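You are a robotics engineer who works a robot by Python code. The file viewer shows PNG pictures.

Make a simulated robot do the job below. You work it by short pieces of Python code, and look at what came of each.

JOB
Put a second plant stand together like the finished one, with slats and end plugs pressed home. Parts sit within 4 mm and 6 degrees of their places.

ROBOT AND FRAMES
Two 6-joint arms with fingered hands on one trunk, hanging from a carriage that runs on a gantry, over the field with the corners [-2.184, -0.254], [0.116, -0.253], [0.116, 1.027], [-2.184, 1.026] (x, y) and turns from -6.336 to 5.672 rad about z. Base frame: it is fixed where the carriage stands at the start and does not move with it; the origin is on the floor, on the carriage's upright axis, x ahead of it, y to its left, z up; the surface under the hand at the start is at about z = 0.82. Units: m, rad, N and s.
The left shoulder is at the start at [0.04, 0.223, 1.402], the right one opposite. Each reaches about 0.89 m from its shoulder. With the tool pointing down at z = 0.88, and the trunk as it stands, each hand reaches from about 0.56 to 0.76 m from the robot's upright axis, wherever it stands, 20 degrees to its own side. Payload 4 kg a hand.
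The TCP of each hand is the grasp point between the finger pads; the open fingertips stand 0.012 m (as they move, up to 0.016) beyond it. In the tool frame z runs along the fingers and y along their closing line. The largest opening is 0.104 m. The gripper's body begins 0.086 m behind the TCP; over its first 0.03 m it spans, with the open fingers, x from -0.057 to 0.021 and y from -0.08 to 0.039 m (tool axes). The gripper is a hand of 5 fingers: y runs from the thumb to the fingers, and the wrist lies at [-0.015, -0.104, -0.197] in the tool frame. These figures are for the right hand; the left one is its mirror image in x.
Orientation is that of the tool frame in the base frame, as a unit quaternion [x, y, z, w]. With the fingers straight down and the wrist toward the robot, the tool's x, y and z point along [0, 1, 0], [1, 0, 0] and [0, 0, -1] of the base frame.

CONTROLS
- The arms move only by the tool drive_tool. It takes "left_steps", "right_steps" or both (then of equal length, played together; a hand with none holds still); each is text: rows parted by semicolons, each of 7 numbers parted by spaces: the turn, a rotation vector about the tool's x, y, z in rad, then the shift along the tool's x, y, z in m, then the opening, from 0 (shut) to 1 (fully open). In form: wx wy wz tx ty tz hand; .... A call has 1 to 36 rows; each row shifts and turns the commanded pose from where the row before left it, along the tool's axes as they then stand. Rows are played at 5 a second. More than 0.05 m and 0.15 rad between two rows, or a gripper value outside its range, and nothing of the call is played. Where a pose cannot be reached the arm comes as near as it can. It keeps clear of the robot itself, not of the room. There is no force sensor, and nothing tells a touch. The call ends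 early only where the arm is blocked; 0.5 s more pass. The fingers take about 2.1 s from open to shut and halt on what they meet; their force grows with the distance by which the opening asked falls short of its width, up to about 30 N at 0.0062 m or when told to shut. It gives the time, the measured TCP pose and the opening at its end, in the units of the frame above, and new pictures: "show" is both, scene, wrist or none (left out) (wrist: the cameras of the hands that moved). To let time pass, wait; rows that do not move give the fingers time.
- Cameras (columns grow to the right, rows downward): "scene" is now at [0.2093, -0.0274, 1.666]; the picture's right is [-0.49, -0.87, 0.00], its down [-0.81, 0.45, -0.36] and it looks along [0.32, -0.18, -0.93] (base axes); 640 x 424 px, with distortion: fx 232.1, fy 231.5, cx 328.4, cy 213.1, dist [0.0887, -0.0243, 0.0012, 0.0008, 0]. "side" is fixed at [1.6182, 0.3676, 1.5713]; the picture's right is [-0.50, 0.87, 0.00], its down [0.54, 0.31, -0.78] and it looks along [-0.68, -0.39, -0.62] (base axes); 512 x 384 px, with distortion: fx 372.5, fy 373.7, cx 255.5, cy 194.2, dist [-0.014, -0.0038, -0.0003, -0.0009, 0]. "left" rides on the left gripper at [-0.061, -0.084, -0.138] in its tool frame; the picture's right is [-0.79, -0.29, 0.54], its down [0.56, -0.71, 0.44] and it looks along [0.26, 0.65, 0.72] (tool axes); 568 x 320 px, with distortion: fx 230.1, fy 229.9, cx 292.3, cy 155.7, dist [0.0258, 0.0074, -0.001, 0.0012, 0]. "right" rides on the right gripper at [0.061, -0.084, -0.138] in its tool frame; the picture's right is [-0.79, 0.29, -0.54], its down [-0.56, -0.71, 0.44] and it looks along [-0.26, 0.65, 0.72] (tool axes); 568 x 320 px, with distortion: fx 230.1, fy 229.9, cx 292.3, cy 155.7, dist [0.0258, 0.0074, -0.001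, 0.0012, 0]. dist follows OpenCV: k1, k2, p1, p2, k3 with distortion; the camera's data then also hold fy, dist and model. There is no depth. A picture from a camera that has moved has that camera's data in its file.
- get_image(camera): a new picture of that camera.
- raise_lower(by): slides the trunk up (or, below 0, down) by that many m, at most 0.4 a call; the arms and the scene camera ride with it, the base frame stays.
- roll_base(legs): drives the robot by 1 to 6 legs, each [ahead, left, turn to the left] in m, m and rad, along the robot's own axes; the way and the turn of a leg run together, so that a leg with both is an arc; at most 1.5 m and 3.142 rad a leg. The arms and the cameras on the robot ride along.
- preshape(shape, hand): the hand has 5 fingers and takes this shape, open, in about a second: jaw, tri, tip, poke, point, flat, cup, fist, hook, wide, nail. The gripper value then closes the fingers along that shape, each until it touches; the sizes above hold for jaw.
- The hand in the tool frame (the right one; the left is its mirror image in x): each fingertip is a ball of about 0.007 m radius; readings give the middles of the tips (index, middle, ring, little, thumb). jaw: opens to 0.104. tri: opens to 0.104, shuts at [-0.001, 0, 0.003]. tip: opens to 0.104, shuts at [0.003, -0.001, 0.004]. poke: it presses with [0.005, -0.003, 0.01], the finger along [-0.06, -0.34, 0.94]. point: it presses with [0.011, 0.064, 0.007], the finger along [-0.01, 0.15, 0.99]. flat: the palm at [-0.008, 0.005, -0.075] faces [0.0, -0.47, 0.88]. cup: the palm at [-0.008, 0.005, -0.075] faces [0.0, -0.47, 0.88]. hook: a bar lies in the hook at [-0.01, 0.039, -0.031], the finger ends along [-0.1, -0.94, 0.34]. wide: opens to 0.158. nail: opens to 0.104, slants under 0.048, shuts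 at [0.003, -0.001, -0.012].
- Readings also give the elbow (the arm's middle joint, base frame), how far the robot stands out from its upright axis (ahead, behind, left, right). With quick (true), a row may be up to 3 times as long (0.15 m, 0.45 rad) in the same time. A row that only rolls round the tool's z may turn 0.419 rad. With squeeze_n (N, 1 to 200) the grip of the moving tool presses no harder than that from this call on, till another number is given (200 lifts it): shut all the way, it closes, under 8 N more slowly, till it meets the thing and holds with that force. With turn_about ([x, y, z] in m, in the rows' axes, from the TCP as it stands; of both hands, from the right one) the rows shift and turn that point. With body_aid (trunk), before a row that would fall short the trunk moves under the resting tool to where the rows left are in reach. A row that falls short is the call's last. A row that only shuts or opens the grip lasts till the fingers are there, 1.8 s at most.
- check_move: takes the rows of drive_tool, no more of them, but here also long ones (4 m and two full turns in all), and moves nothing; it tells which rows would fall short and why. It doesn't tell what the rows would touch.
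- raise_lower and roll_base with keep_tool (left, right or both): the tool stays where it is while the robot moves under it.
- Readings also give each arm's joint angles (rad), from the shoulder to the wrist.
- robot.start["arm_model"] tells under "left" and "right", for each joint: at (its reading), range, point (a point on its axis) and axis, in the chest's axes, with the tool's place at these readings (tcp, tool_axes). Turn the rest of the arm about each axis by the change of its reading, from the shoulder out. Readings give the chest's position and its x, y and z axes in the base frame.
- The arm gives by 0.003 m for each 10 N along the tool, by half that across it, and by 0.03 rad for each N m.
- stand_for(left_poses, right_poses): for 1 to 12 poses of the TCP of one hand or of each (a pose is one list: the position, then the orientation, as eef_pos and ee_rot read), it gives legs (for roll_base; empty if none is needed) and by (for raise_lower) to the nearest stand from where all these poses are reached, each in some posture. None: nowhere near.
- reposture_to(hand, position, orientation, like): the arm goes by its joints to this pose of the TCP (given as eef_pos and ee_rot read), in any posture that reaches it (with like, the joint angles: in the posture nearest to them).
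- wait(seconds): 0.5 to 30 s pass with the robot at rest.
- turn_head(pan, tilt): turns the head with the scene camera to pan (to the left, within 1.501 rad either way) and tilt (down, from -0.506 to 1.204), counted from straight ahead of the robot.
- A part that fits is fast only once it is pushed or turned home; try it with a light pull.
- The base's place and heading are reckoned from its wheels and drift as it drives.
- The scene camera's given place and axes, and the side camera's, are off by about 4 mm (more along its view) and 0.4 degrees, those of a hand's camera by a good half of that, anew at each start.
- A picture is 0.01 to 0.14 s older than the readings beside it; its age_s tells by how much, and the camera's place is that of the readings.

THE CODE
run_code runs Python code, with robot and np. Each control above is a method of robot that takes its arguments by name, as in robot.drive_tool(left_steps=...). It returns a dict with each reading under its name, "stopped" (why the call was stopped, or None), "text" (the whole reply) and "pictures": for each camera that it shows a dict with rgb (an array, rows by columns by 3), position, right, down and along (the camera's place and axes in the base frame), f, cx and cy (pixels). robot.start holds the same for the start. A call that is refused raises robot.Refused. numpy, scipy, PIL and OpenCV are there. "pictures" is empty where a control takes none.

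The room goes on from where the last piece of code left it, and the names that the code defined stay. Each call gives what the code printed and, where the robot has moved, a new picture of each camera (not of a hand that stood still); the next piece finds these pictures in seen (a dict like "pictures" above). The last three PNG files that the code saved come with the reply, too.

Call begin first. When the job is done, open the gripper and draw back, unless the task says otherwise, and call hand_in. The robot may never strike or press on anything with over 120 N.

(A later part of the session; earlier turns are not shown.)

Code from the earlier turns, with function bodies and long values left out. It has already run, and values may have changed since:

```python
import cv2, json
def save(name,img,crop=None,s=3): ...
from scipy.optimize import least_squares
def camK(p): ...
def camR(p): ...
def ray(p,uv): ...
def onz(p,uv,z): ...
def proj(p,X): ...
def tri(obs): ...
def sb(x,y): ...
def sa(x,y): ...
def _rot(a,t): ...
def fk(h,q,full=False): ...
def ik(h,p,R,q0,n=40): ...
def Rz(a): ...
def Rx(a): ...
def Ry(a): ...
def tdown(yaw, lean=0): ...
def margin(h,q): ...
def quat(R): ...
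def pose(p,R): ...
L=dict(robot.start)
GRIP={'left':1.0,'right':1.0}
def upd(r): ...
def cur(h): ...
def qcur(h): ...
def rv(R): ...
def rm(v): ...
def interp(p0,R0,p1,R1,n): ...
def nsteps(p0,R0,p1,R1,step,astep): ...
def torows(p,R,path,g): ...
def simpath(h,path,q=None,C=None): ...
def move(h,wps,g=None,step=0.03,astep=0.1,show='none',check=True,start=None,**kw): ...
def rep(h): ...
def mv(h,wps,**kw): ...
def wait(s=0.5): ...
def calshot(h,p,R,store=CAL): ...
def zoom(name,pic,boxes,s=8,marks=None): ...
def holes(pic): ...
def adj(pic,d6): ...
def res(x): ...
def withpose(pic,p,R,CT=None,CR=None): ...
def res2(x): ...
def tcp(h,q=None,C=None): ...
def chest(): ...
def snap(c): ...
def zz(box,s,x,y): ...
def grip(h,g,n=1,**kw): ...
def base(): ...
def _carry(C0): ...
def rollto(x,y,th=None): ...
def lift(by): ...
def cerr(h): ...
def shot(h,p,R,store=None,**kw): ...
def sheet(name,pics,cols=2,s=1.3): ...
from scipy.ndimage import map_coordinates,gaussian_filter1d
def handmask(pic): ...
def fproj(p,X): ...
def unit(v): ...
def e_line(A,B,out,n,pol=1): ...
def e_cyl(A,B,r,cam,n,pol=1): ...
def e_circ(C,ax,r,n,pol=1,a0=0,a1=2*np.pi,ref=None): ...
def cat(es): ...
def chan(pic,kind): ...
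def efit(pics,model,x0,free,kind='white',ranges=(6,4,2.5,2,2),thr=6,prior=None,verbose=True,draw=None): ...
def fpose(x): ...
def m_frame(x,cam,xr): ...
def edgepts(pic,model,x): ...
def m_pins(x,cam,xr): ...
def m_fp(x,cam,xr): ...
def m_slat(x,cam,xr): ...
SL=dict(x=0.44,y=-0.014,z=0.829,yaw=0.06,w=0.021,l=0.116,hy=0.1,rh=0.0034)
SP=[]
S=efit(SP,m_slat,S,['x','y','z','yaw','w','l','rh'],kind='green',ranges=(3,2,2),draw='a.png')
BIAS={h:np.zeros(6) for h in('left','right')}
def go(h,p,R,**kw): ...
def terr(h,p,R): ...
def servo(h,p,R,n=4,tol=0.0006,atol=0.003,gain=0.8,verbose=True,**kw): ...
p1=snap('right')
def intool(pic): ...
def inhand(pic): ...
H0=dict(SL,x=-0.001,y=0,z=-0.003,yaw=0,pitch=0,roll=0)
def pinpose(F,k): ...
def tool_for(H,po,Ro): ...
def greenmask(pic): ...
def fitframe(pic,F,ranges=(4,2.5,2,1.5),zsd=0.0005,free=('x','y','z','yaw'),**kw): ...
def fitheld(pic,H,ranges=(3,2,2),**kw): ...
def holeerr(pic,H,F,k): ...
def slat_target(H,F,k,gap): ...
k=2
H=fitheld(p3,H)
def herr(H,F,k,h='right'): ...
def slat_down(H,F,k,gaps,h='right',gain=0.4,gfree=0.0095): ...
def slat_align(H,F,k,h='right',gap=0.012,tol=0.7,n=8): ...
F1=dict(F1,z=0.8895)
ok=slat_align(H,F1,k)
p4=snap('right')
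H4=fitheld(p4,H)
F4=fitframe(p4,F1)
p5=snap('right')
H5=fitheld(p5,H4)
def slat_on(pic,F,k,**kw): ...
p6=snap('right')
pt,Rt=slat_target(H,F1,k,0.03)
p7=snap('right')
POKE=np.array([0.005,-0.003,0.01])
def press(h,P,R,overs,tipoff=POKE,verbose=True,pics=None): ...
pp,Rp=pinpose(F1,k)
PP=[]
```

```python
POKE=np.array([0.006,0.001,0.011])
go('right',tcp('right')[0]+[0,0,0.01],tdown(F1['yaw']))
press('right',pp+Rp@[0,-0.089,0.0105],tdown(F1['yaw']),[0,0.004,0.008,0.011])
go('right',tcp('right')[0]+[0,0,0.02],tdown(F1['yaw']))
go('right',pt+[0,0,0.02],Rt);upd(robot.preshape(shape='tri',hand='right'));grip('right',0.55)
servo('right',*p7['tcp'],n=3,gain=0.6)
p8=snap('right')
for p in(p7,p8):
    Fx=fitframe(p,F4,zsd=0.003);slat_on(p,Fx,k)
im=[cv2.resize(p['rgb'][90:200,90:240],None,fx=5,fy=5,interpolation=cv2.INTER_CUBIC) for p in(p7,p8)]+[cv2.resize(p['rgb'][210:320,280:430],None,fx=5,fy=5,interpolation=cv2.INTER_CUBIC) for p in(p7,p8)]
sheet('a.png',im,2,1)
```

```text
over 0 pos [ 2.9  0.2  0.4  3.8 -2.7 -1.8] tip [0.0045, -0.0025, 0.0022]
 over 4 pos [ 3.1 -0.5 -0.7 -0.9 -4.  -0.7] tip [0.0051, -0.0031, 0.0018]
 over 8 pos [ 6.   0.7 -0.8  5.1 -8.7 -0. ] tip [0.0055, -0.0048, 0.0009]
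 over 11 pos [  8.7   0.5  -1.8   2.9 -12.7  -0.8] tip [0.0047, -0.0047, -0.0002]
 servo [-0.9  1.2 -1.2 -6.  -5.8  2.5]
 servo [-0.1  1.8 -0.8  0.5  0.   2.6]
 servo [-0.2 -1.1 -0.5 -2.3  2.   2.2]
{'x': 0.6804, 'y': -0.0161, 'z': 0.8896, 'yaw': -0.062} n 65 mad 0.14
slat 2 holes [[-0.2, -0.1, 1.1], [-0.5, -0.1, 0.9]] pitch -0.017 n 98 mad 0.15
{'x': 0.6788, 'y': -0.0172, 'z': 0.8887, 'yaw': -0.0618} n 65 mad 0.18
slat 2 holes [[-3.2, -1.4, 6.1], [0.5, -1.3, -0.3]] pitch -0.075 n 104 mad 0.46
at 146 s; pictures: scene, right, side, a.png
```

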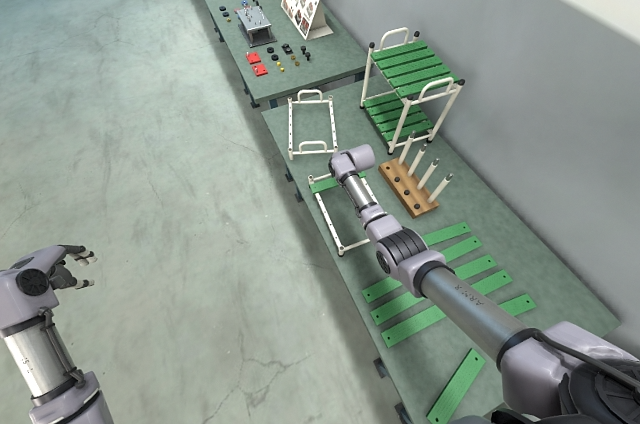

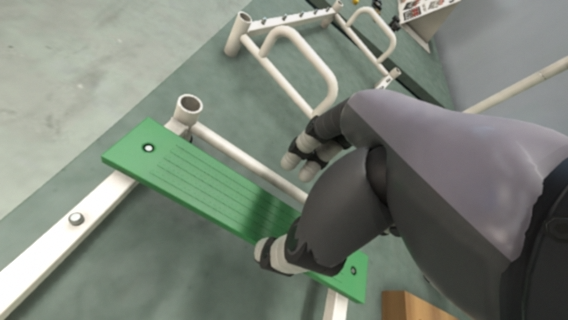

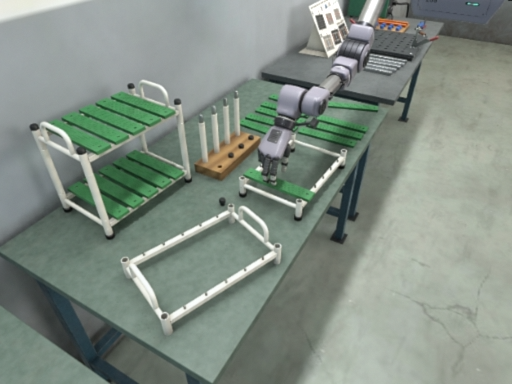

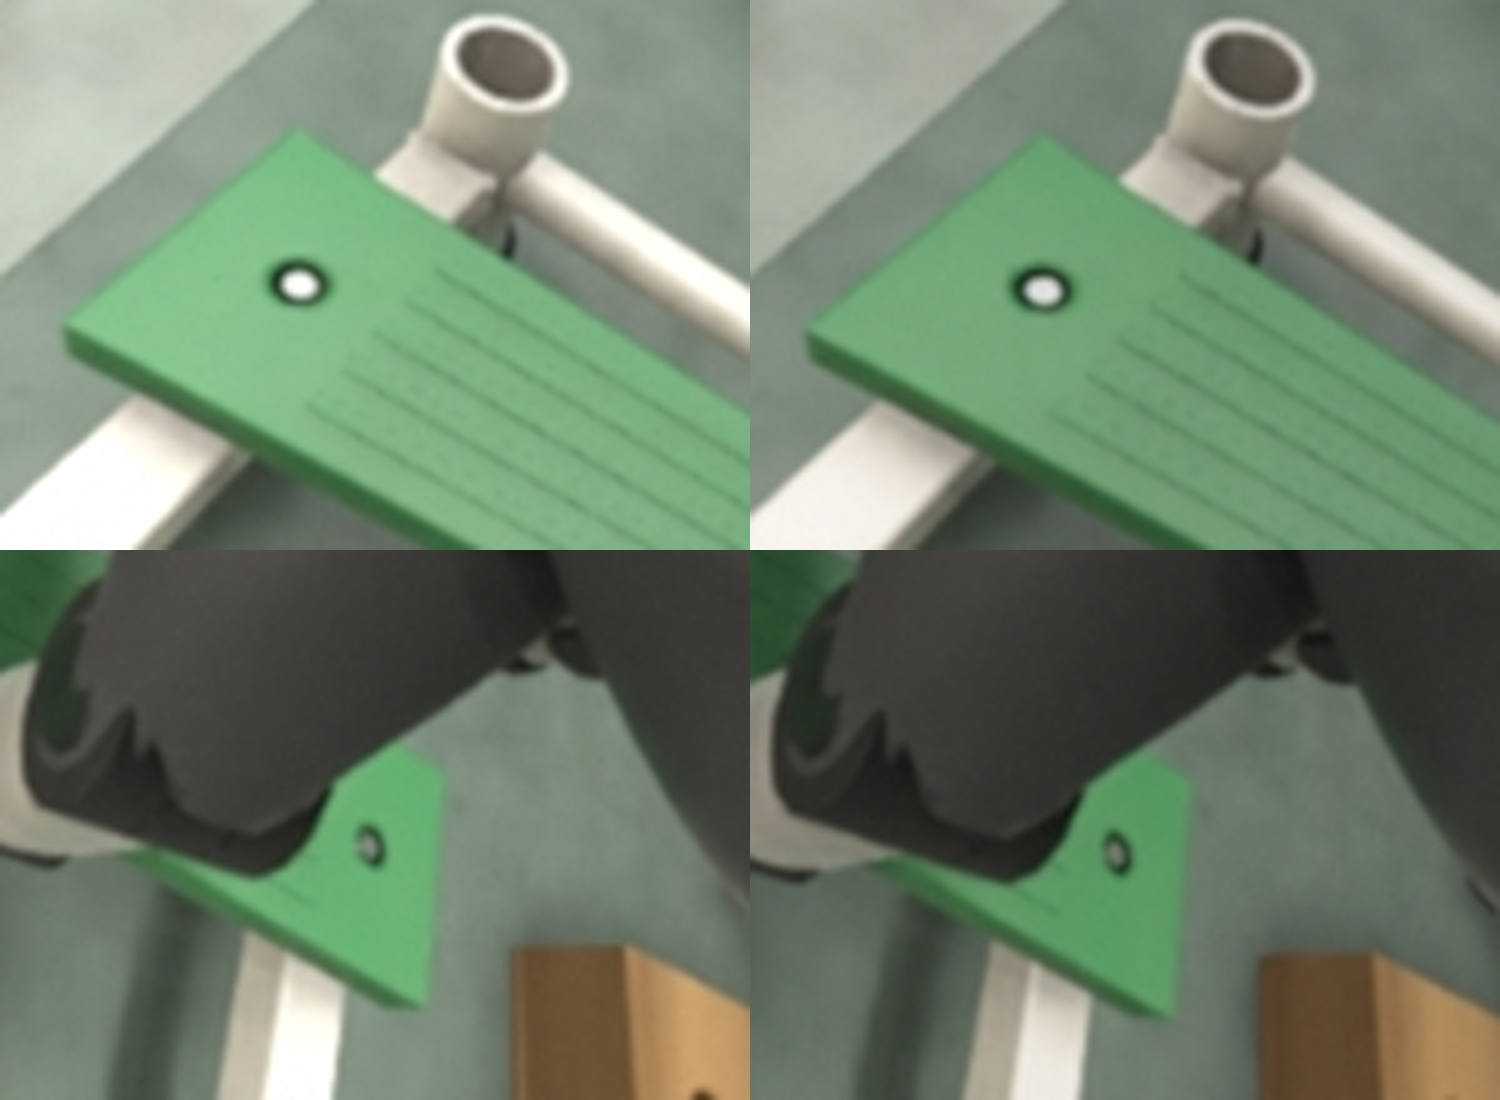

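```python
import inspect
def efit(pics,model,x0,free,kind='white',ranges=(6,4,2.5,2,2),thr=6,prior=None,verbose=True,draw=None):
    """model(x,cam,xref)->edges; pol=+1: darker outside; |pol|=2: use plain G channel"""
    x=dict(x0);I=[(chan(p,kind),chan(p,'G')) for p in pics];M=[handmask(p) for p in pics]
    for p in pics:p['_R']=camR(p)
    for rg in ranges:
        data=[]
        for p,(im,im2),mk in zip(pics,I,M):
            X,T,O,pol=cat(model(x,p['position'],x));uv=fproj(p,X);t=unit(fproj(p,X+1e-4*T)-uv);nn=np.c_[-t[:,1],t[:,0]]
            nn*=np.sign(np.sum(nn*(fproj(p,X+1e-4*O)-uv),axis=1))[:,None]
            H,W=im.shape;ok=((X-p['position'])@p['_R'][:,2]>0.03)&(uv[:,0]>3)&(uv[:,0]<W-4)&(uv[:,1]>3)&(uv[:,1]<H-4)
            ok[ok]=mk[uv[ok,1].round().astype(int),uv[ok,0].round().astype(int)]==0
            idx=np.nonzero(ok)[0];s=np.arange(-rg-1,rg+1.01,0.25)
            if len(idx)==0: data.append((idx,np.zeros((0,2)),np.zeros((0,2))));continue
            S=uv[idx,None,:]+s[None,:,None]*nn[idx,None,:]
            pr=np.where(np.abs(pol[idx,None])==2,map_coordinates(im2,[S[...,1],S[...,0]],order=1,mode='nearest'),map_coordinates(im,[S[...,1],S[...,0]],order=1,mode='nearest'))
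            g=-gaussian_filter1d(pr,2.5,axis=1,order=1,mode='nearest')*4*np.sign(pol[idx,None])
            k=np.argmax((g*np.exp(-0.5*(s/(rg*1.2))**2))[:,3:-3],axis=1)+3;ar=np.arange(len(idx))
            for _ in range(3): k=np.clip(k+(g[ar,k+1]>g[ar,k]).astype(int)-(g[ar,k-1]>g[ar,k]).astype(int),2,len(s)-3)
            g0,gm,gp=g[ar,k],g[ar,k-1],g[ar,k+1];good=(g0>thr)&(g0>=gm)&(g0>=gp)
            off=s[k]+0.25*0.5*(gm-gp)/np.minimum(gm-2*g0+gp,-1e-6)
            idx=idx[good];data.append((idx,uv[idx]+off[good,None]*nn[idx],nn[idx]))
        xr=dict(x)
        def rs(v):
            y=dict(x);y.update(zip(free,v));r=[]
            for p,(idx,pt,nn) in zip(pics,data):
                if len(idx): X=cat(model(y,p['position'],xr))[0][idx];r.append(np.sum((fproj(p,X)-pt)*nn,axis=1))
            if prior: r.append(np.array([0.3*(y[k]-x0[k])/sd for k,sd in prior.items()]))
            return np.concatenate(r)
        so=least_squares(rs,[x[k] for k in free],loss='cauchy',f_scale=max(0.35,rg/5),x_scale=0.001,max_nfev=15)
        x.update(zip(free,so.x))
    r=so.fun;x['_n']=len(r);x['_mad']=float(np.median(np.abs(r)))
    if verbose: print({k:round(float(x[k]),4) for k in free},'n',len(r),'mad %.2f'%x['_mad'])
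    if draw:
        ims=[]
        for p,(idx,pt,nn) in zip(pics,data):
            s_=2.2 if len(pics)<3 else 1.3
            im=cv2.resize(p['rgb'],None,fx=s_,fy=s_,interpolation=cv2.INTER_CUBIC);uv=fproj(p,cat(model(x,p['position'],x))[0])
            for i,(u,v) in enumerate(uv):
                if 0<u<p['rgb'].shape[1] and 0<v<p['rgb'].shape[0]: cv2.circle(im,(int((u+.5)*s_),int((v+.5)*s_)),1,(255,0,0) if i in idx else (0,0,255),-1)
            ims.append(im)
        sheet(draw,ims,1 if len(pics)<3 else 2,1)
    return x
def m_slat(x,cam,xr):
    o,R=fpose(x);A=np.array;es=[];w,l=x['w'],x['l'];o2,R2=fpose(xr);cr=R2.T@(cam-o2)
    for s in(-1,1):
        es.append(e_line(A([s*w,-l+.004,0]),A([s*w,l-.004,0]),A([s,0,0.]),40,2 if s*cr[0]>xr['w']+0.015 else 1))
        es.append(e_line(A([-w+.004,s*l,0]),A([w-.004,s*l,0]),A([0,s,0.]),10,2 if s*cr[1]>xr['l']+0.015 else 1))
        es.append(e_circ(A([0,s*x['hy'],0]),A([0,0,1.]),x['rh'],16,-1))
    return [(X@R.T+o,T@R.T,O@R.T,p) for X,T,O,p in es]
efit(SP+[p1],m_slat,S,['x','y','z','yaw','w','l','rh'],kind='green',ranges=(3,2,2))
for p in(p7,p8):
    Fx=fitframe(p,F4,zsd=0.003);slat_on(p,Fx,k)
# light pull test
pt0,Rt0=slat_target(H,F1,k,0.001)
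servo('right',pt0,Rt0,n=2,step=0.008,gain=0.6)
grip('right',0.0,2,squeeze_n=10);q0=snap('right');print(L['right_opening'])
go('right',pt0+[0,0,0.005],Rt0,step=0.002);wait(0.5);print((terr('right',pt0,Rt0)*1000).round(1));q1=snap('right')
go('right',pt0,Rt0,step=0.002);wait(0.5)
for p in(q0,q1):
    Fx=fitframe(p,dict(F4,pitch=0),zsd=0.01,free=('x','y','z','yaw','pitch'));slat_on(p,Fx,k)
sheet('a.png',[cv2.resize(p['rgb'][50:240,40:250],None,fx=3.5,fy=3.5,interpolation=cv2.INTER_CUBIC) for p in(q0,q1)],2,1)
```

```text
{'x': 0.4365, 'y': -0.0145, 'z': 0.8298, 'yaw': 0.117, 'w': 0.0211, 'l': 0.1161, 'rh': 0.003} n 265 mad 0.20
{'x': 0.6804, 'y': -0.0161, 'z': 0.8896, 'yaw': -0.062} n 65 mad 0.14
slat 2 holes [[0.3, 0.1, 0.2], [-0.4, 0.1, 1.3]] pitch 0.013 n 102 mad 0.18
{'x': 0.6788, 'y': -0.0172, 'z': 0.8887, 'yaw': -0.0618} n 65 mad 0.18
slat 2 holes [[0.4, 0.2, 0.1], [-0.4, 0.2, 1.6]] pitch 0.010 n 104 mad 0.16
 servo [-1.1  0.2  0.2  1.4  4.1  2.5]
 servo [ 0.7 -0.4  0.4  0.9  3.  -6.8]
0.0345
[ 2.  -0.4  5.2  0.1  2.1 -7.7]
{'x': 0.6783, 'y': -0.0168, 'z': 0.8885, 'yaw': -0.0623, 'pitch': 0.0057} n 56 mad 0.19
slat 2 holes [[0.4, 0.2, 0.1], [-0.5, 0.2, 1.4]] pitch 0.013 n 103 mad 0.16
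{'x': 0.678, 'y': -0.0163, 'z': 0.8878, 'yaw': -0.0642, 'pitch': -0.0007} n 59 mad 0.20
slat 2 holes [[0.5, 0.2, 0.3], [0.0, 0.2, 1.4]] pitch 0.014 n 101 mad 0.14
at 154 s; pictures: scene, right, side, a.png
```

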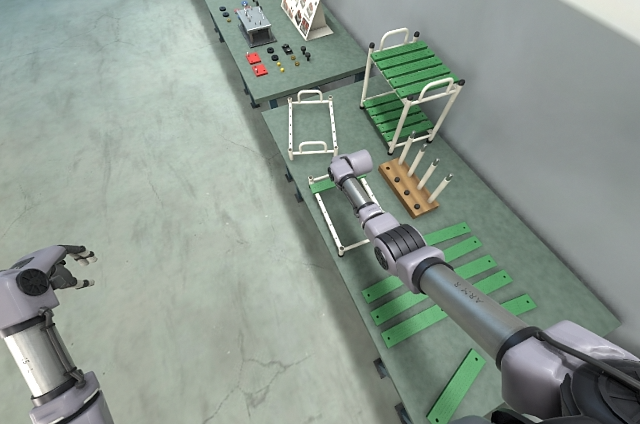

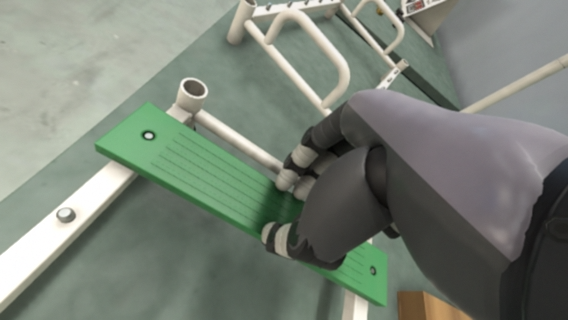

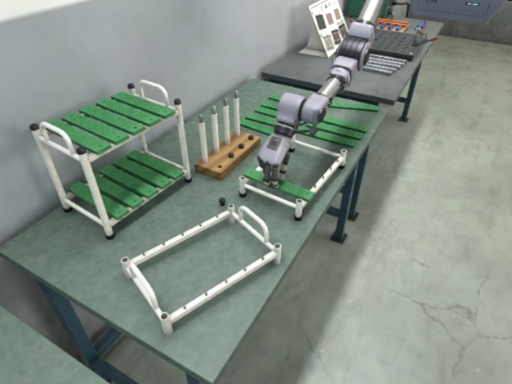

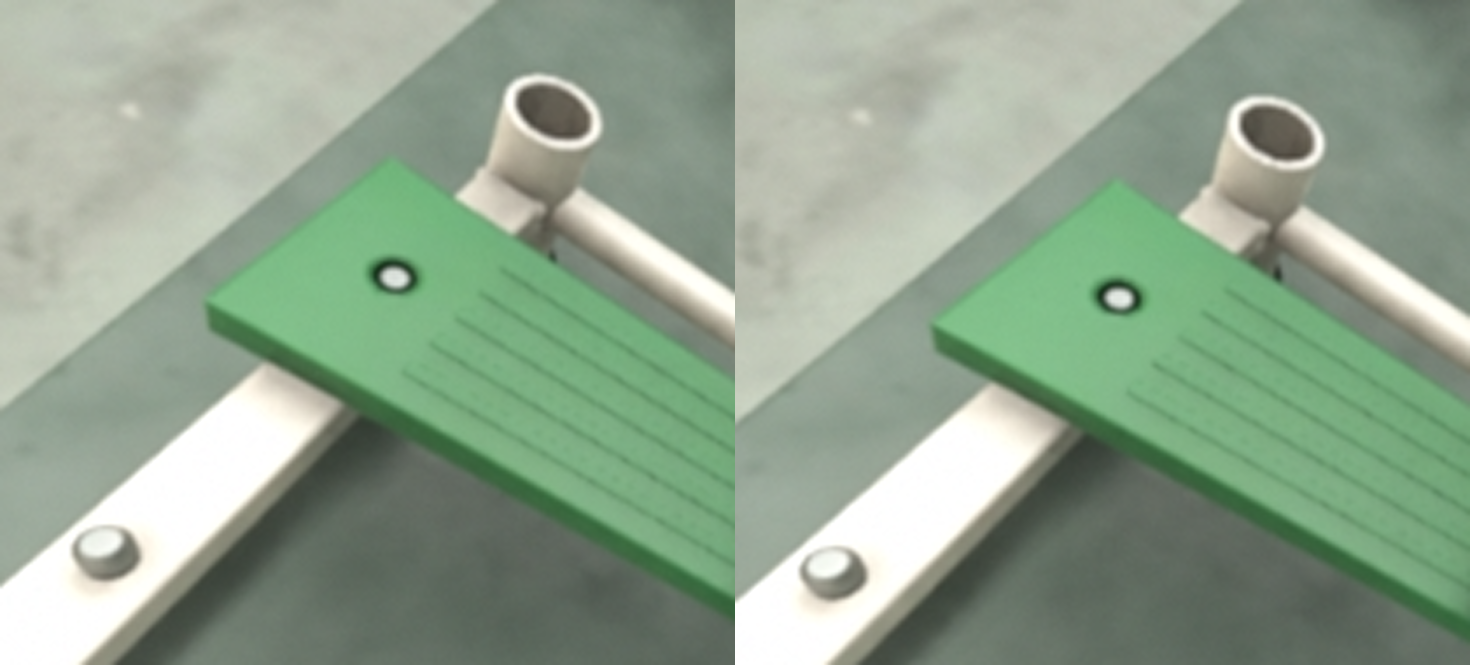

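```python
go('right',pt0+[0,0,0.008],Rt0,step=0.003);grip('right',0.55,2)
pd=pt0-[0,0,0.005]
servo('right',pd,Rt0,n=2,step=0.004,gain=0.6)
grip('right',0.0,2,squeeze_n=15);q0=snap('right');print(L['right_opening'])
go('right',pd+[0,0,0.006],Rt0,step=0.002);wait(0.5);print((terr('right',pd,Rt0)*1000).round(1),L['right_opening']);q1=snap('right')
go('right',pd,Rt0,step=0.002);wait(0.5)
grip('right',0.52,2)
go('right',pd+[0,0,0.04],Rt0,step=0.01)
for p in(q0,q1):
    Fx=fitframe(p,dict(F4,pitch=0),zsd=0.01,free=('x','y','z','yaw','pitch'),ranges=(6,4,2.5,2));slat_on(p,Fx,k)
sheet('a.png',[cv2.resize(p['rgb'][50:240,40:250],None,fx=3.5,fy=3.5,interpolation=cv2.INTER_CUBIC) for p in(q0,q1)],2,1)
```

```text
servo [ 1.3  0.6  0.7  0.6  3.1 -6.1]
 servo [ 0.6  0.9 -1.4 -0.9  0.2 -1. ]
0.0339
[ 0.  -0.3  3.9 -2.7 -3.8 -1.2] 0.0332
{'x': 0.6783, 'y': -0.0161, 'z': 0.8878, 'yaw': -0.0625, 'pitch': 0.0025} n 56 mad 0.20
slat 2 holes [[0.3, 0.2, 0.5], [-0.4, 0.2, 1.5]] pitch 0.011 n 102 mad 0.14
{'x': 0.6767, 'y': -0.0172, 'z': 0.8911, 'yaw': -0.0637, 'pitch': -0.0126} n 56 mad 0.25
slat 2 holes [[0.3, 0.1, 0.6], [-0.5, 0.2, 1.8]] pitch -0.001 n 101 mad 0.17
at 167 s; pictures: scene, right, side, a.png
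```

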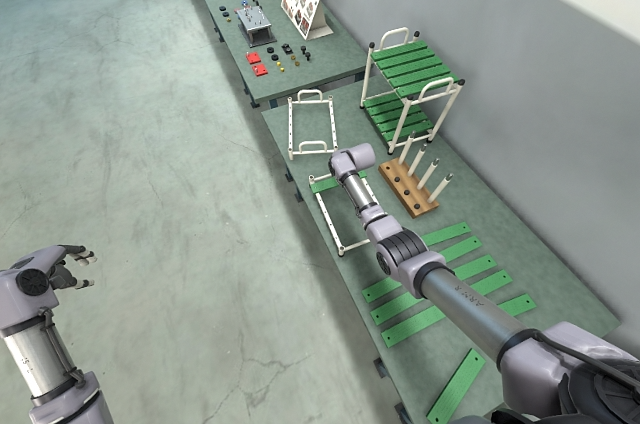

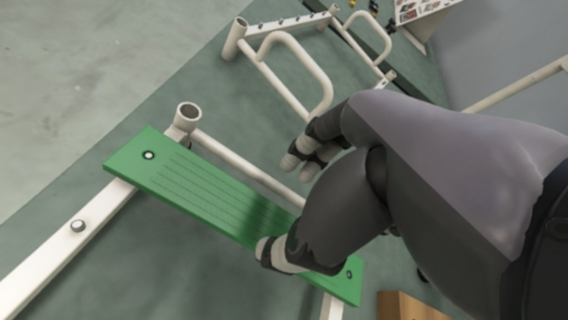

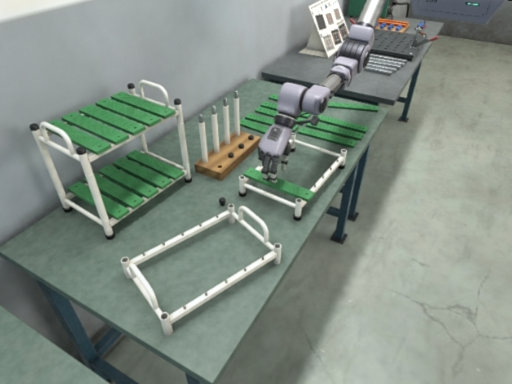

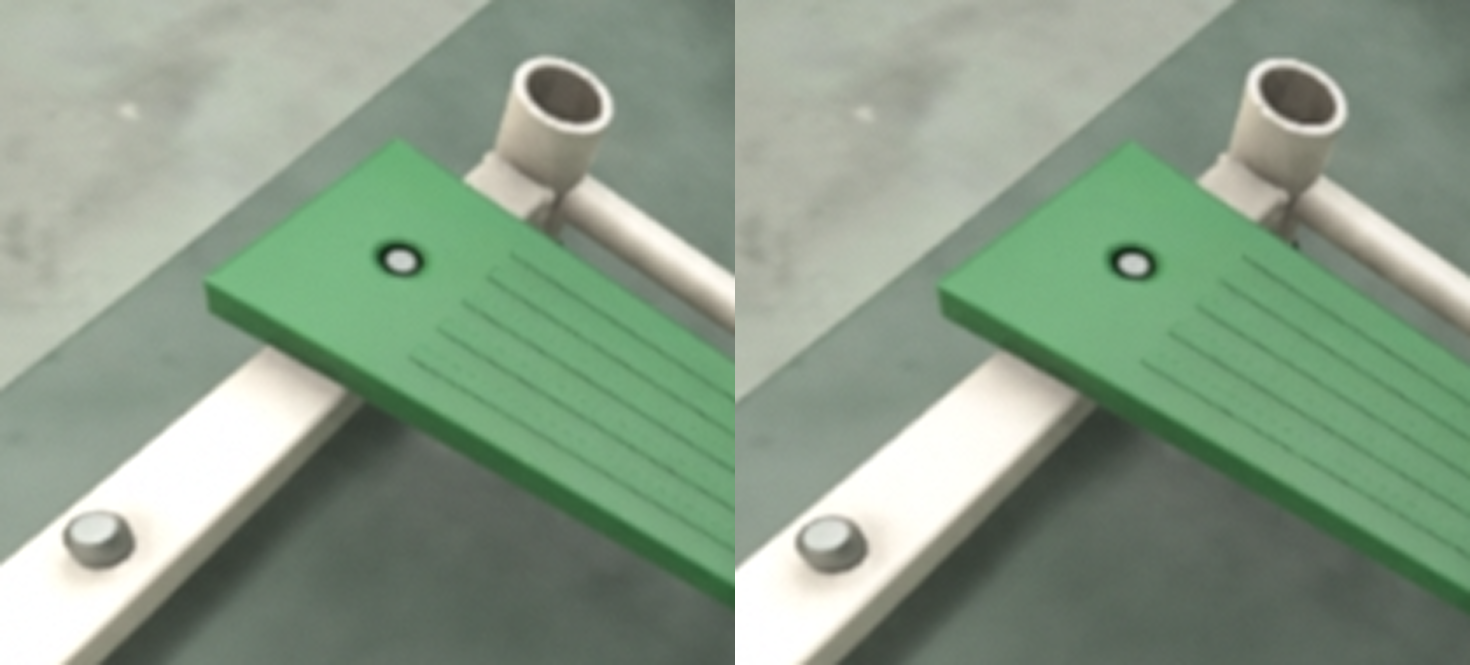

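```python
SL.update(w=0.0211,l=0.1161,z=0.8298)
def yawof(R): return np.arctan2(R[1,1],R[0,1])
def pick_slat(x,y,yaw,h='right',zs=0.93):
    p=tcp(h)[0]
    if p[2]<zs-0.005: go(h,[p[0],p[1],zs],tcp(h)[1],step=0.02)
    go(h,[x,y,max(zs,p[2])],tdown(yaw),step=0.035)
    grip(h,0.55,1)
    go(h,[x,y,0.89],tdown(yaw),step=0.02);wait(0.5);pic=snap(h)
    s=efit([pic],m_slat,dict(SL,x=x,y=y,yaw=yaw),['x','y','yaw'],kind='green',ranges=(12,8,5,3,2),verbose=False)
    go(h,[s['x'],s['y'],0.86],tdown(s['yaw']),step=0.02);wait(0.5);pic=snap(h)
    s=efit([pic],m_slat,s,['x','y','yaw'],kind='green',ranges=(4,3,2))
    assert s['_mad']<0.45 and s['_n']>60,'bad slat fit'
    Rg=tdown(s['yaw']);pg=np.array([s['x'],s['y'],0.842])
    servo(h,pg,Rg,n=3,gain=0.6,tol=0.001,atol=0.006,verbose=False,step=0.01)
    pg[2]=0.8322;go(h,pg,Rg,step=0.003);wait(0.5);e=terr(h,pg,Rg);print('at slat',(e*1000).round(1))
    assert e[2]<0.003,'blocked high'
    grip(h,0.0,2,squeeze_n=15)
    go(h,pg+[0,0,0.03],Rg,step=0.008);go(h,[pg[0],pg[1],zs],Rg,step=0.02);wait(0.5)
    print('opening',L[h+'_opening']);assert L[h+'_opening']>0.03,'no slat'
    H=fitheld(snap(h),dict(H0,z=-0.004),ranges=(6,4,2,2));assert H['_mad']<0.4 and H['_n']>60
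    return H
def place_slat(H,F,k,h='right',zs=0.93,name='a.png'):
    pt,Rt=slat_target(H,F,k,0.028)
    go(h,[pt[0],pt[1],max(zs,pt[2])],Rt,step=0.025);go(h,pt,Rt,step=0.01);wait(0.5)
    pic=snap(h);H=fitheld(pic,H);F1=fitframe(pic,F,ranges=(7,4,2.5,2,1.5));F1['z']=F['z']
    print('frame moved',np.round([1000*(F1[c]-F[c]) for c in('x','y','yaw')],1))
    assert F1['_mad']<0.4 and F1['_n']>28 and abs(F1['yaw']-F['yaw'])<0.02,'bad frame fit'
    ok=slat_align(H,F1,k,h,gap=0.0135);assert ok,'not aligned'
    slat_down(H,F1,k,[0.010,0.008,0.006,0.004,0.002,0.0,-0.002],h)
    pic=snap(h);H2=fitheld(pic,H);he=holeerr(pic,H2,F1,k);print('held holes',he.round(1).tolist())
    zoom(name,pic,[(90,70,230,190),(320,220,420,320)],4)
    assert he[:,2].max()<5,'not on pins'
    grip(h,0.44,2);pt,Rt=slat_target(H,F1,k,0.0)
    go(h,pt+[0,0,0.012],Rt,step=0.004);go(h,pt+[0,0,0.03],Rt,step=0.01);wait(0.5)
    pic=snap(h);slat_on(pic,F1,k)
    F1['covered']=tuple(F.get('covered',()))+(k,)
    return F1
FL=dict(F1,covered=(2,))
go('right',[0.79,-0.02,0.94],tdown(-0.06))
rollto(0.0,0.27)
H=pick_slat(0.3595,-0.026,0.005)
rollto(0.10,0.27)
FL=place_slat(H,FL,1)
```

```text
base [-0.0002  0.2687  0.0058] [0.0002, 0.2668, 0.009]
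{'x': 0.3594, 'y': -0.0252, 'yaw': 0.0148} n 101 mad 0.21
at slat [-0.6  0.3  0.9 -2.8  4.2  4.3]
opening 0.0344
{'x': -0.0002, 'y': -0.001, 'z': -0.0057, 'yaw': -0.0034, 'pitch': -0.0204, 'roll': -0.0123} n 94 mad 0.13
base [0.1014 0.2702 0.0065] [0.1023, 0.2712, 0.005]
{'x': 0.0096, 'y': -0.0365, 'z': -0.0329, 'yaw': -0.0208, 'pitch': -0.0204, 'roll': -0.0202} n 1 mad 0.00
{'x': 0.6773, 'y': -0.0187, 'z': 0.8887, 'yaw': -0.0685} n 65 mad 0.13
frame moved [-2.1 -1.8 -5.6]
 align [[-1.5, 0.9, 13.1], [-1.8, 0.9, 14.1]] [-1.3  1.2 -0.  -4.3  4.8 -1.2]
 align [[-0.2, -0.1, 15.0], [1.4, -0.1, 14.2]] [ 0.2 -0.3  1.2  3.8 -0.8  8. ]
 align [[-0.9, 0.2, 14.0], [-1.2, 0.2, 13.2]] [-1.   0.1  0.3  4.1 -0.  -1.3]
 align [[0.3, -0.4, 13.3], [0.0, -0.4, 12.7]] [ 0.1 -0.5 -0.4  3.2 -2.  -1.4]
gap 0.0100 [[0.9, 0.4, 9.6], [0.8, 0.5, 8.8]] [ 0.8  0.2 -0.7  4.  -1.  -0.5]
gap 0.0080 [[0.3, 0.4, 7.7], [0.0, 0.4, 8.4]] [ 0.3  0.6 -0.1 -3.7  1.8 -1.3]
gap 0.0060 [[-0.9, 0.4, 5.1], [-1.2, 0.4, 5.9]] [-0.8  0.6 -0.6 -3.8  4.8 -1.1]
gap 0.0040 [[-1.7, -0.2, 3.0], [-2.0, -0.2, 4.2]] [-1.6  0.2 -0.6 -5.8  4.8 -1.3]
gap 0.0020 [[-0.9, -0.7, 2.4], [-1.2, -0.7, 3.4]] [-1.  -0.5  0.7 -4.6  1.8 -1.4]
gap 0.0000 [[-0.8, -0.0, 0.0], [-0.9, -0.0, 1.2]] [-0.7  0.3  0.4 -5.8  2.8 -0.6]
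gap -0.0020 [[-0.3, 0.2, -1.3], [-0.3, 0.2, -0.1]] [-0.3  0.5  1.1 -5.8  0.8 -0.3]
{'x': -0.0026, 'y': 0.0037, 'z': -0.0006, 'yaw': 0.0251, 'pitch': -0.0204, 'roll': -0.0005} n 7 mad 0.01
held holes [[-17.2, 39.8, 33.8], [-8.1, 40.0, 30.9]]
Traceback (most recent call last):
  File "code31", line 44, in <module>
    FL=place_slat(H,FL,1)
  File "code31", line 33, in place_slat
    assert he[:,2].max()<5,'not on pins'
           ^^^^^^^^^^^^^^^
AssertionError: not on pins
at 211 s; pictures: scene, right, left, side, a.png
```

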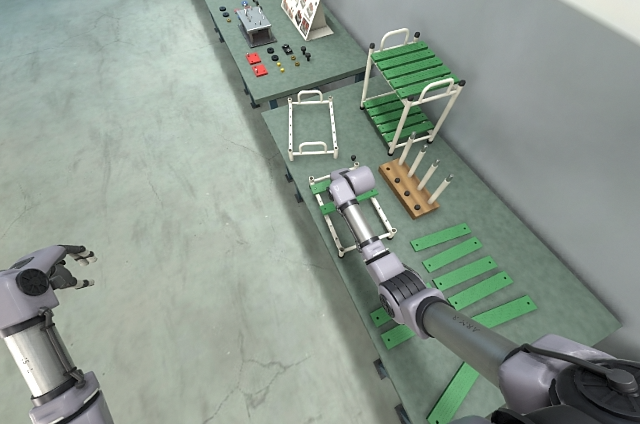

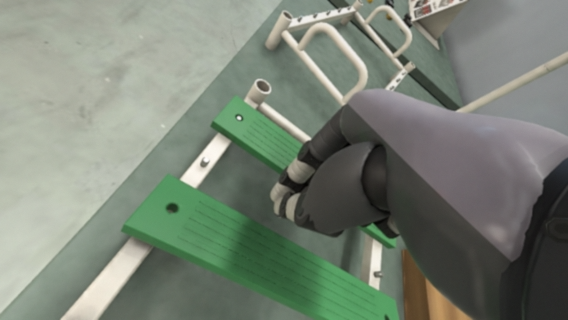

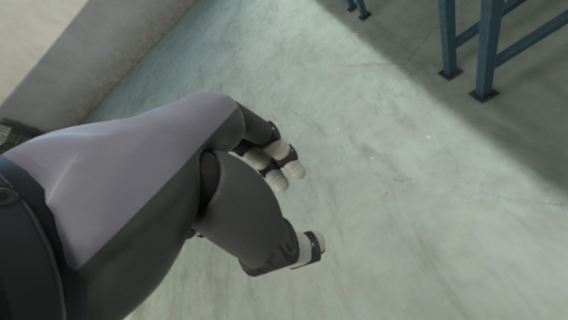

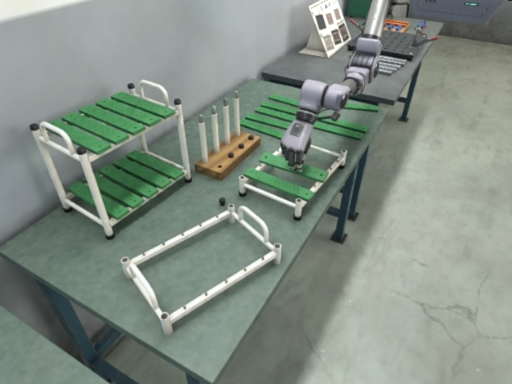

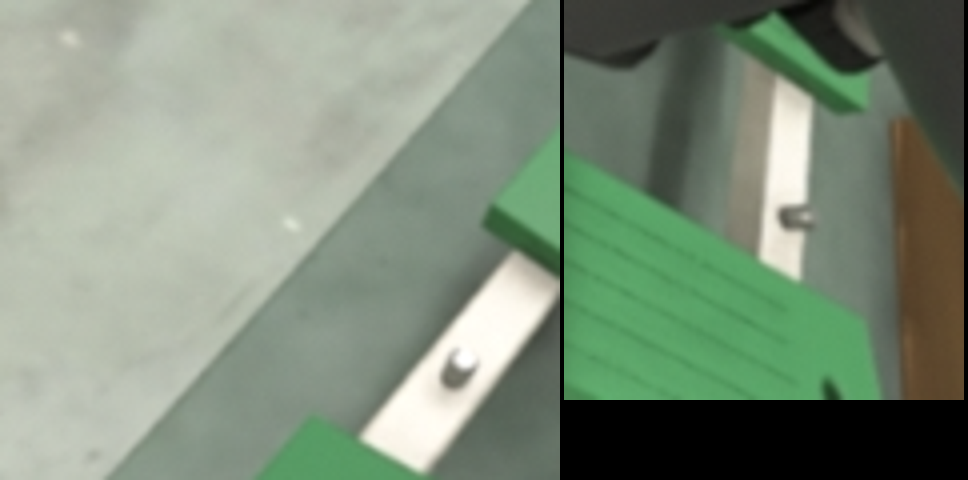

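```python
p,R=tcp('right');print(p,L['right_opening'])
go('right',p+[0,0,0.06],tdown(-0.068),step=0.01)
grip('right',0.55,1)
DP=[]
shot('right',(0.68,-0.02,0.95),tdown(-0.068),DP)
shot('right',(0.62,-0.06,0.96),tdown(-0.068),DP)
for p in DP: print([onz(p,h[:2],0.891).round(4) for h in holes(p)])
sheet('a.png',DP,1,2.2)
```

```text
[0.7257 0.0141 0.9134] 0.0
[array([0.7846, 0.0729, 0.891 ]), array([0.692 , 0.0784, 0.891 ]), array([ 0.6816, -0.0147,  0.891 ]), array([ 0.6767, -0.0146,  0.891 ])]
[array([0.7821, 0.0707, 0.891 ]), array([0.6912, 0.0774, 0.891 ])]
at 219 s; pictures: scene, right, side, a.png
```

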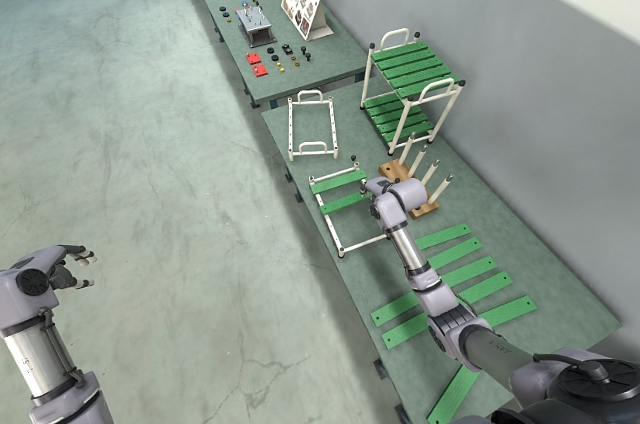

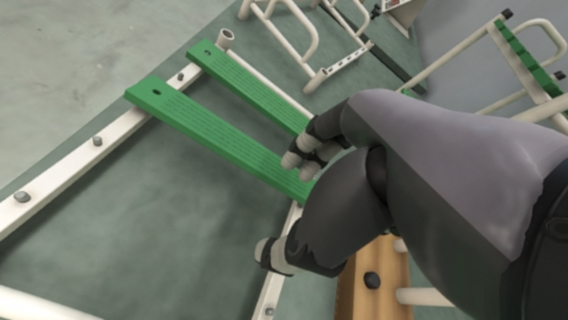

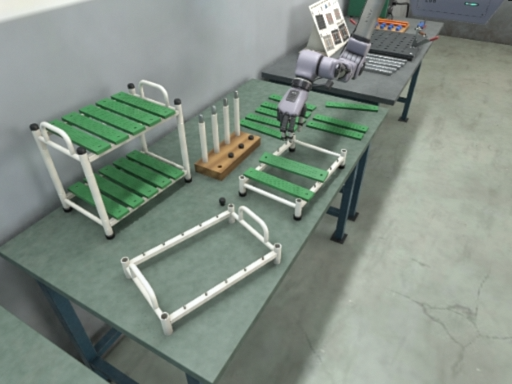

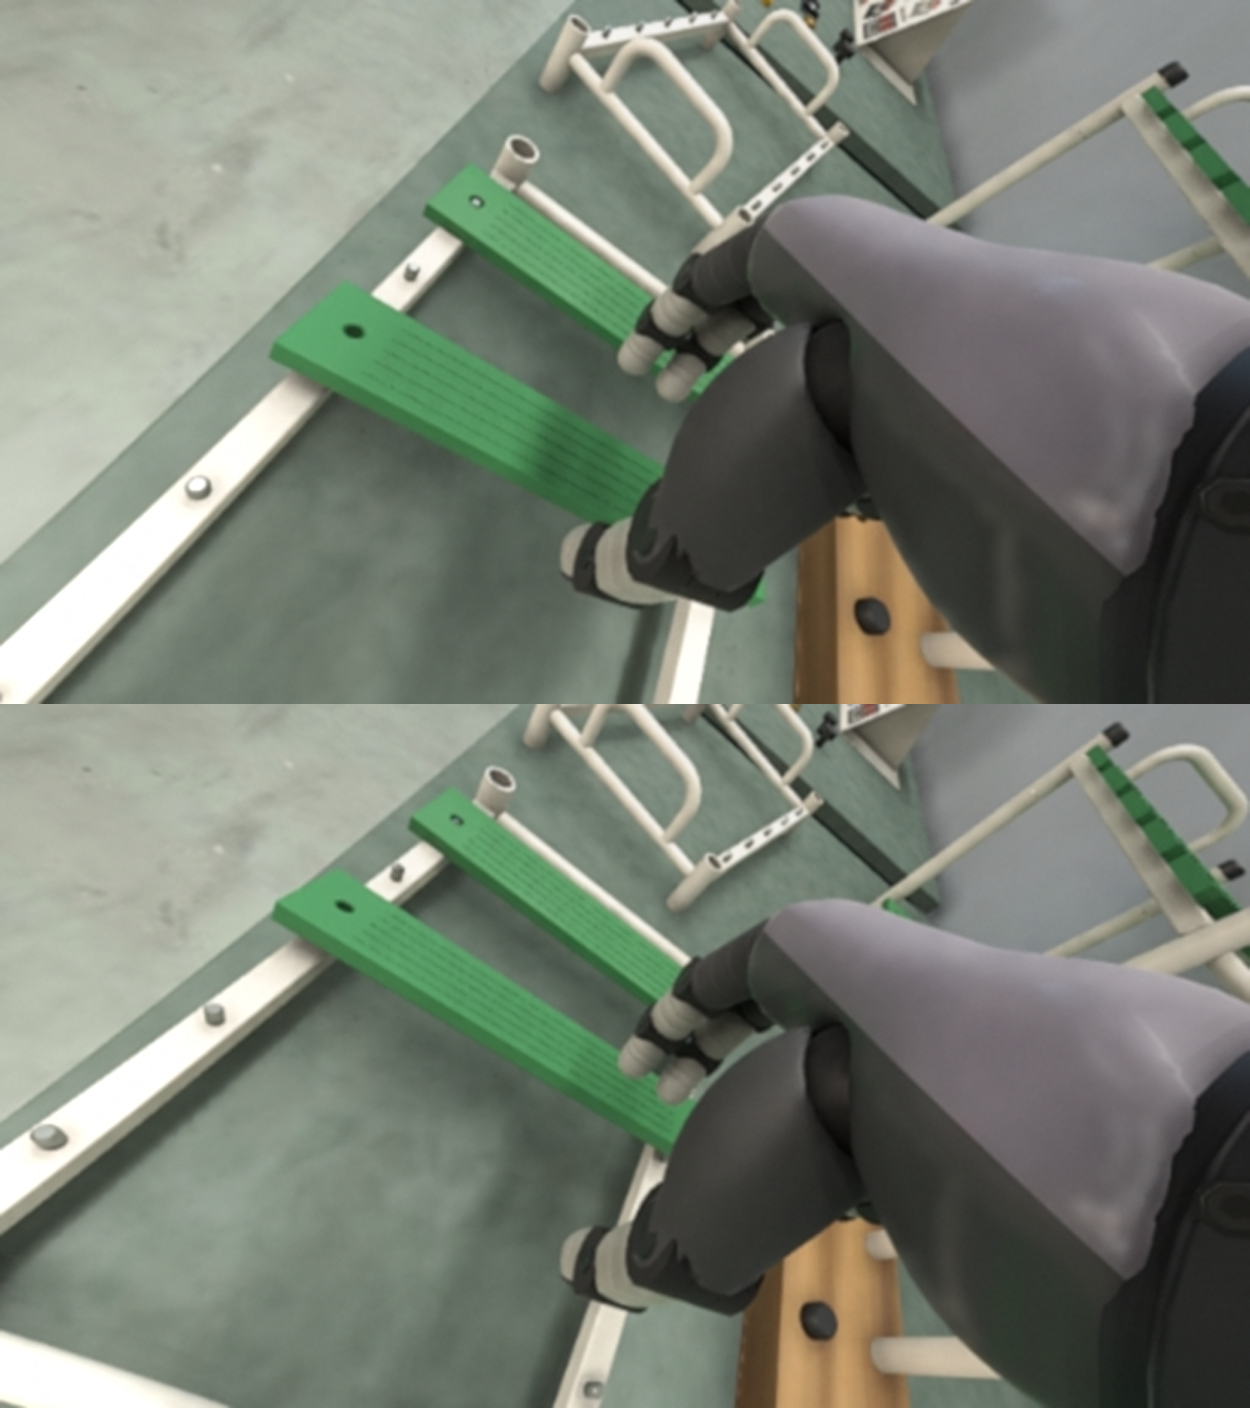

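```python
Fx=efit([dict(p,mask=greenmask(p)) for p in DP],m_fp,dict(FL,covered=(0,2)),['x','y','z','yaw'],ranges=(5,3,2,1.5))
D=efit(DP,m_slat,dict(SL,x=0.69,y=-0.02,z=0.888,yaw=-0.03,pitch=0.25,roll=0),['x','y','z','yaw','pitch','roll'],kind='green',ranges=(12,8,5,3,2),draw='a.png')
```

```text
{'x': 0.6774, 'y': -0.0176, 'z': 0.8881, 'yaw': -0.0694} n 196 mad 0.19
{'x': 0.6915, 'y': -0.021, 'z': 0.8866, 'yaw': -0.0249, 'pitch': 0.2458, 'roll': 0.0058} n 157 mad 0.12
at 219 s; pictures: a.png
```

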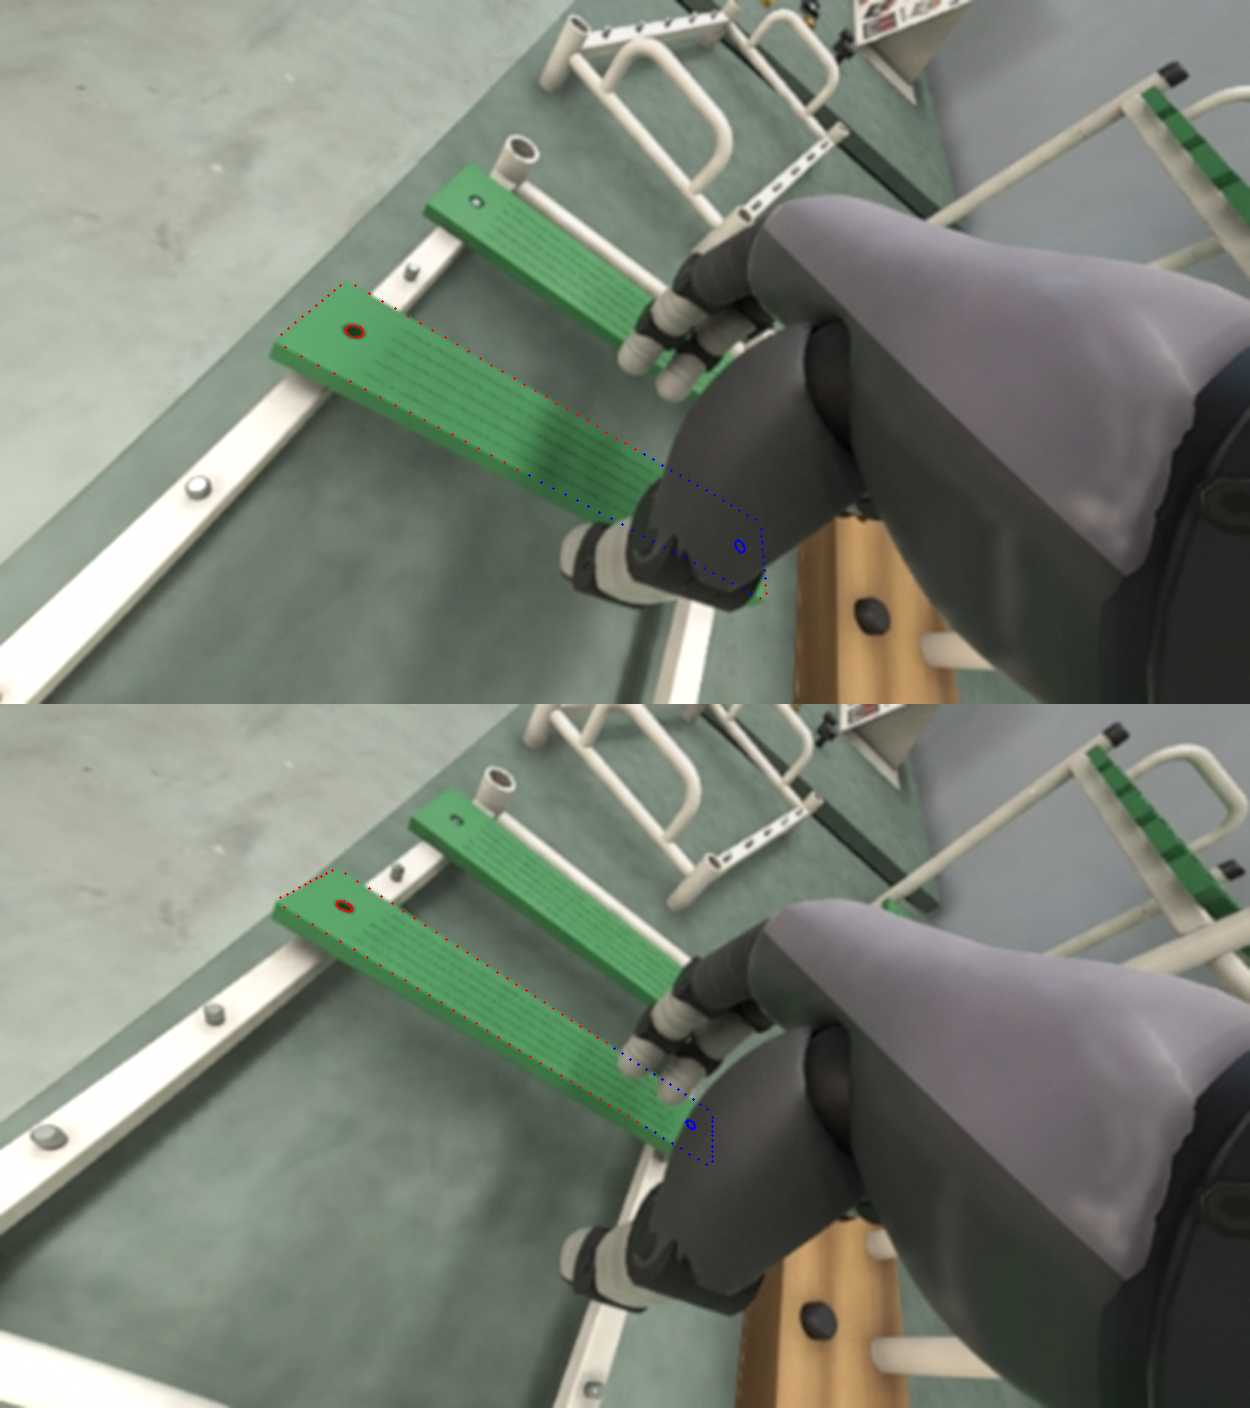

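```python
o,R=fpose(D);Hd=dict(H0,x=-0.001,y=-0.0005,z=0.001)
pg,Rg=tool_for(Hd,o,R)
go('right',pg+[0,0,0.04],Rg,step=0.02)
servo('right',pg+R@[0,0,0.015],Rg,n=2,gain=0.6,step=0.01)
servo('right',pg,Rg,n=2,gain=0.5,step=0.004)
grip('right',0.0,2,squeeze_n=12);print(L['right_opening'],L['right_fingertips'])
go('right',pg+[0,0,0.012],Rg,step=0.004);go('right',pg+[0,0,0.022],tdown(-0.069),step=0.004,astep=0.06);wait(0.5)
H=fitheld(snap('right'),Hd,ranges=(8,5,3,2));print(L['right_opening'])
wait(5);H=fitheld(snap('right'),H);print(L['right_opening'])
```

```text
servo [-1.5  0.9  1.4 -5.1 -1.   2.8]
 servo [-0.2  1.2  0.1 -3.  -1.   2.6]
 servo [ 0.2  0.5 -0.6 -3.8 -0.   3.3]
 servo [ 1.3  0.4  0.3 -3.8 -1.   3.2]
0.0366 [[0.0083, 0.0248, 0.0036], [-0.0101, 0.0251, 0.0044], [-0.0262, -0.0065, -0.0632], [-0.0417, -0.0102, -0.0673], [0.0, -0.0262, 0.0025]]
{'x': 0.0005, 'y': -0.0001, 'z': 0.0003, 'yaw': -0.0285, 'pitch': 0.0007, 'roll': 0.0176} n 100 mad 0.13
0.0367
{'x': 0.0006, 'y': -0.0004, 'z': 0.0003, 'yaw': -0.0185, 'pitch': 0.0027, 'roll': 0.021} n 100 mad 0.13
0.0367
at 235 s; pictures: scene, right, side
```

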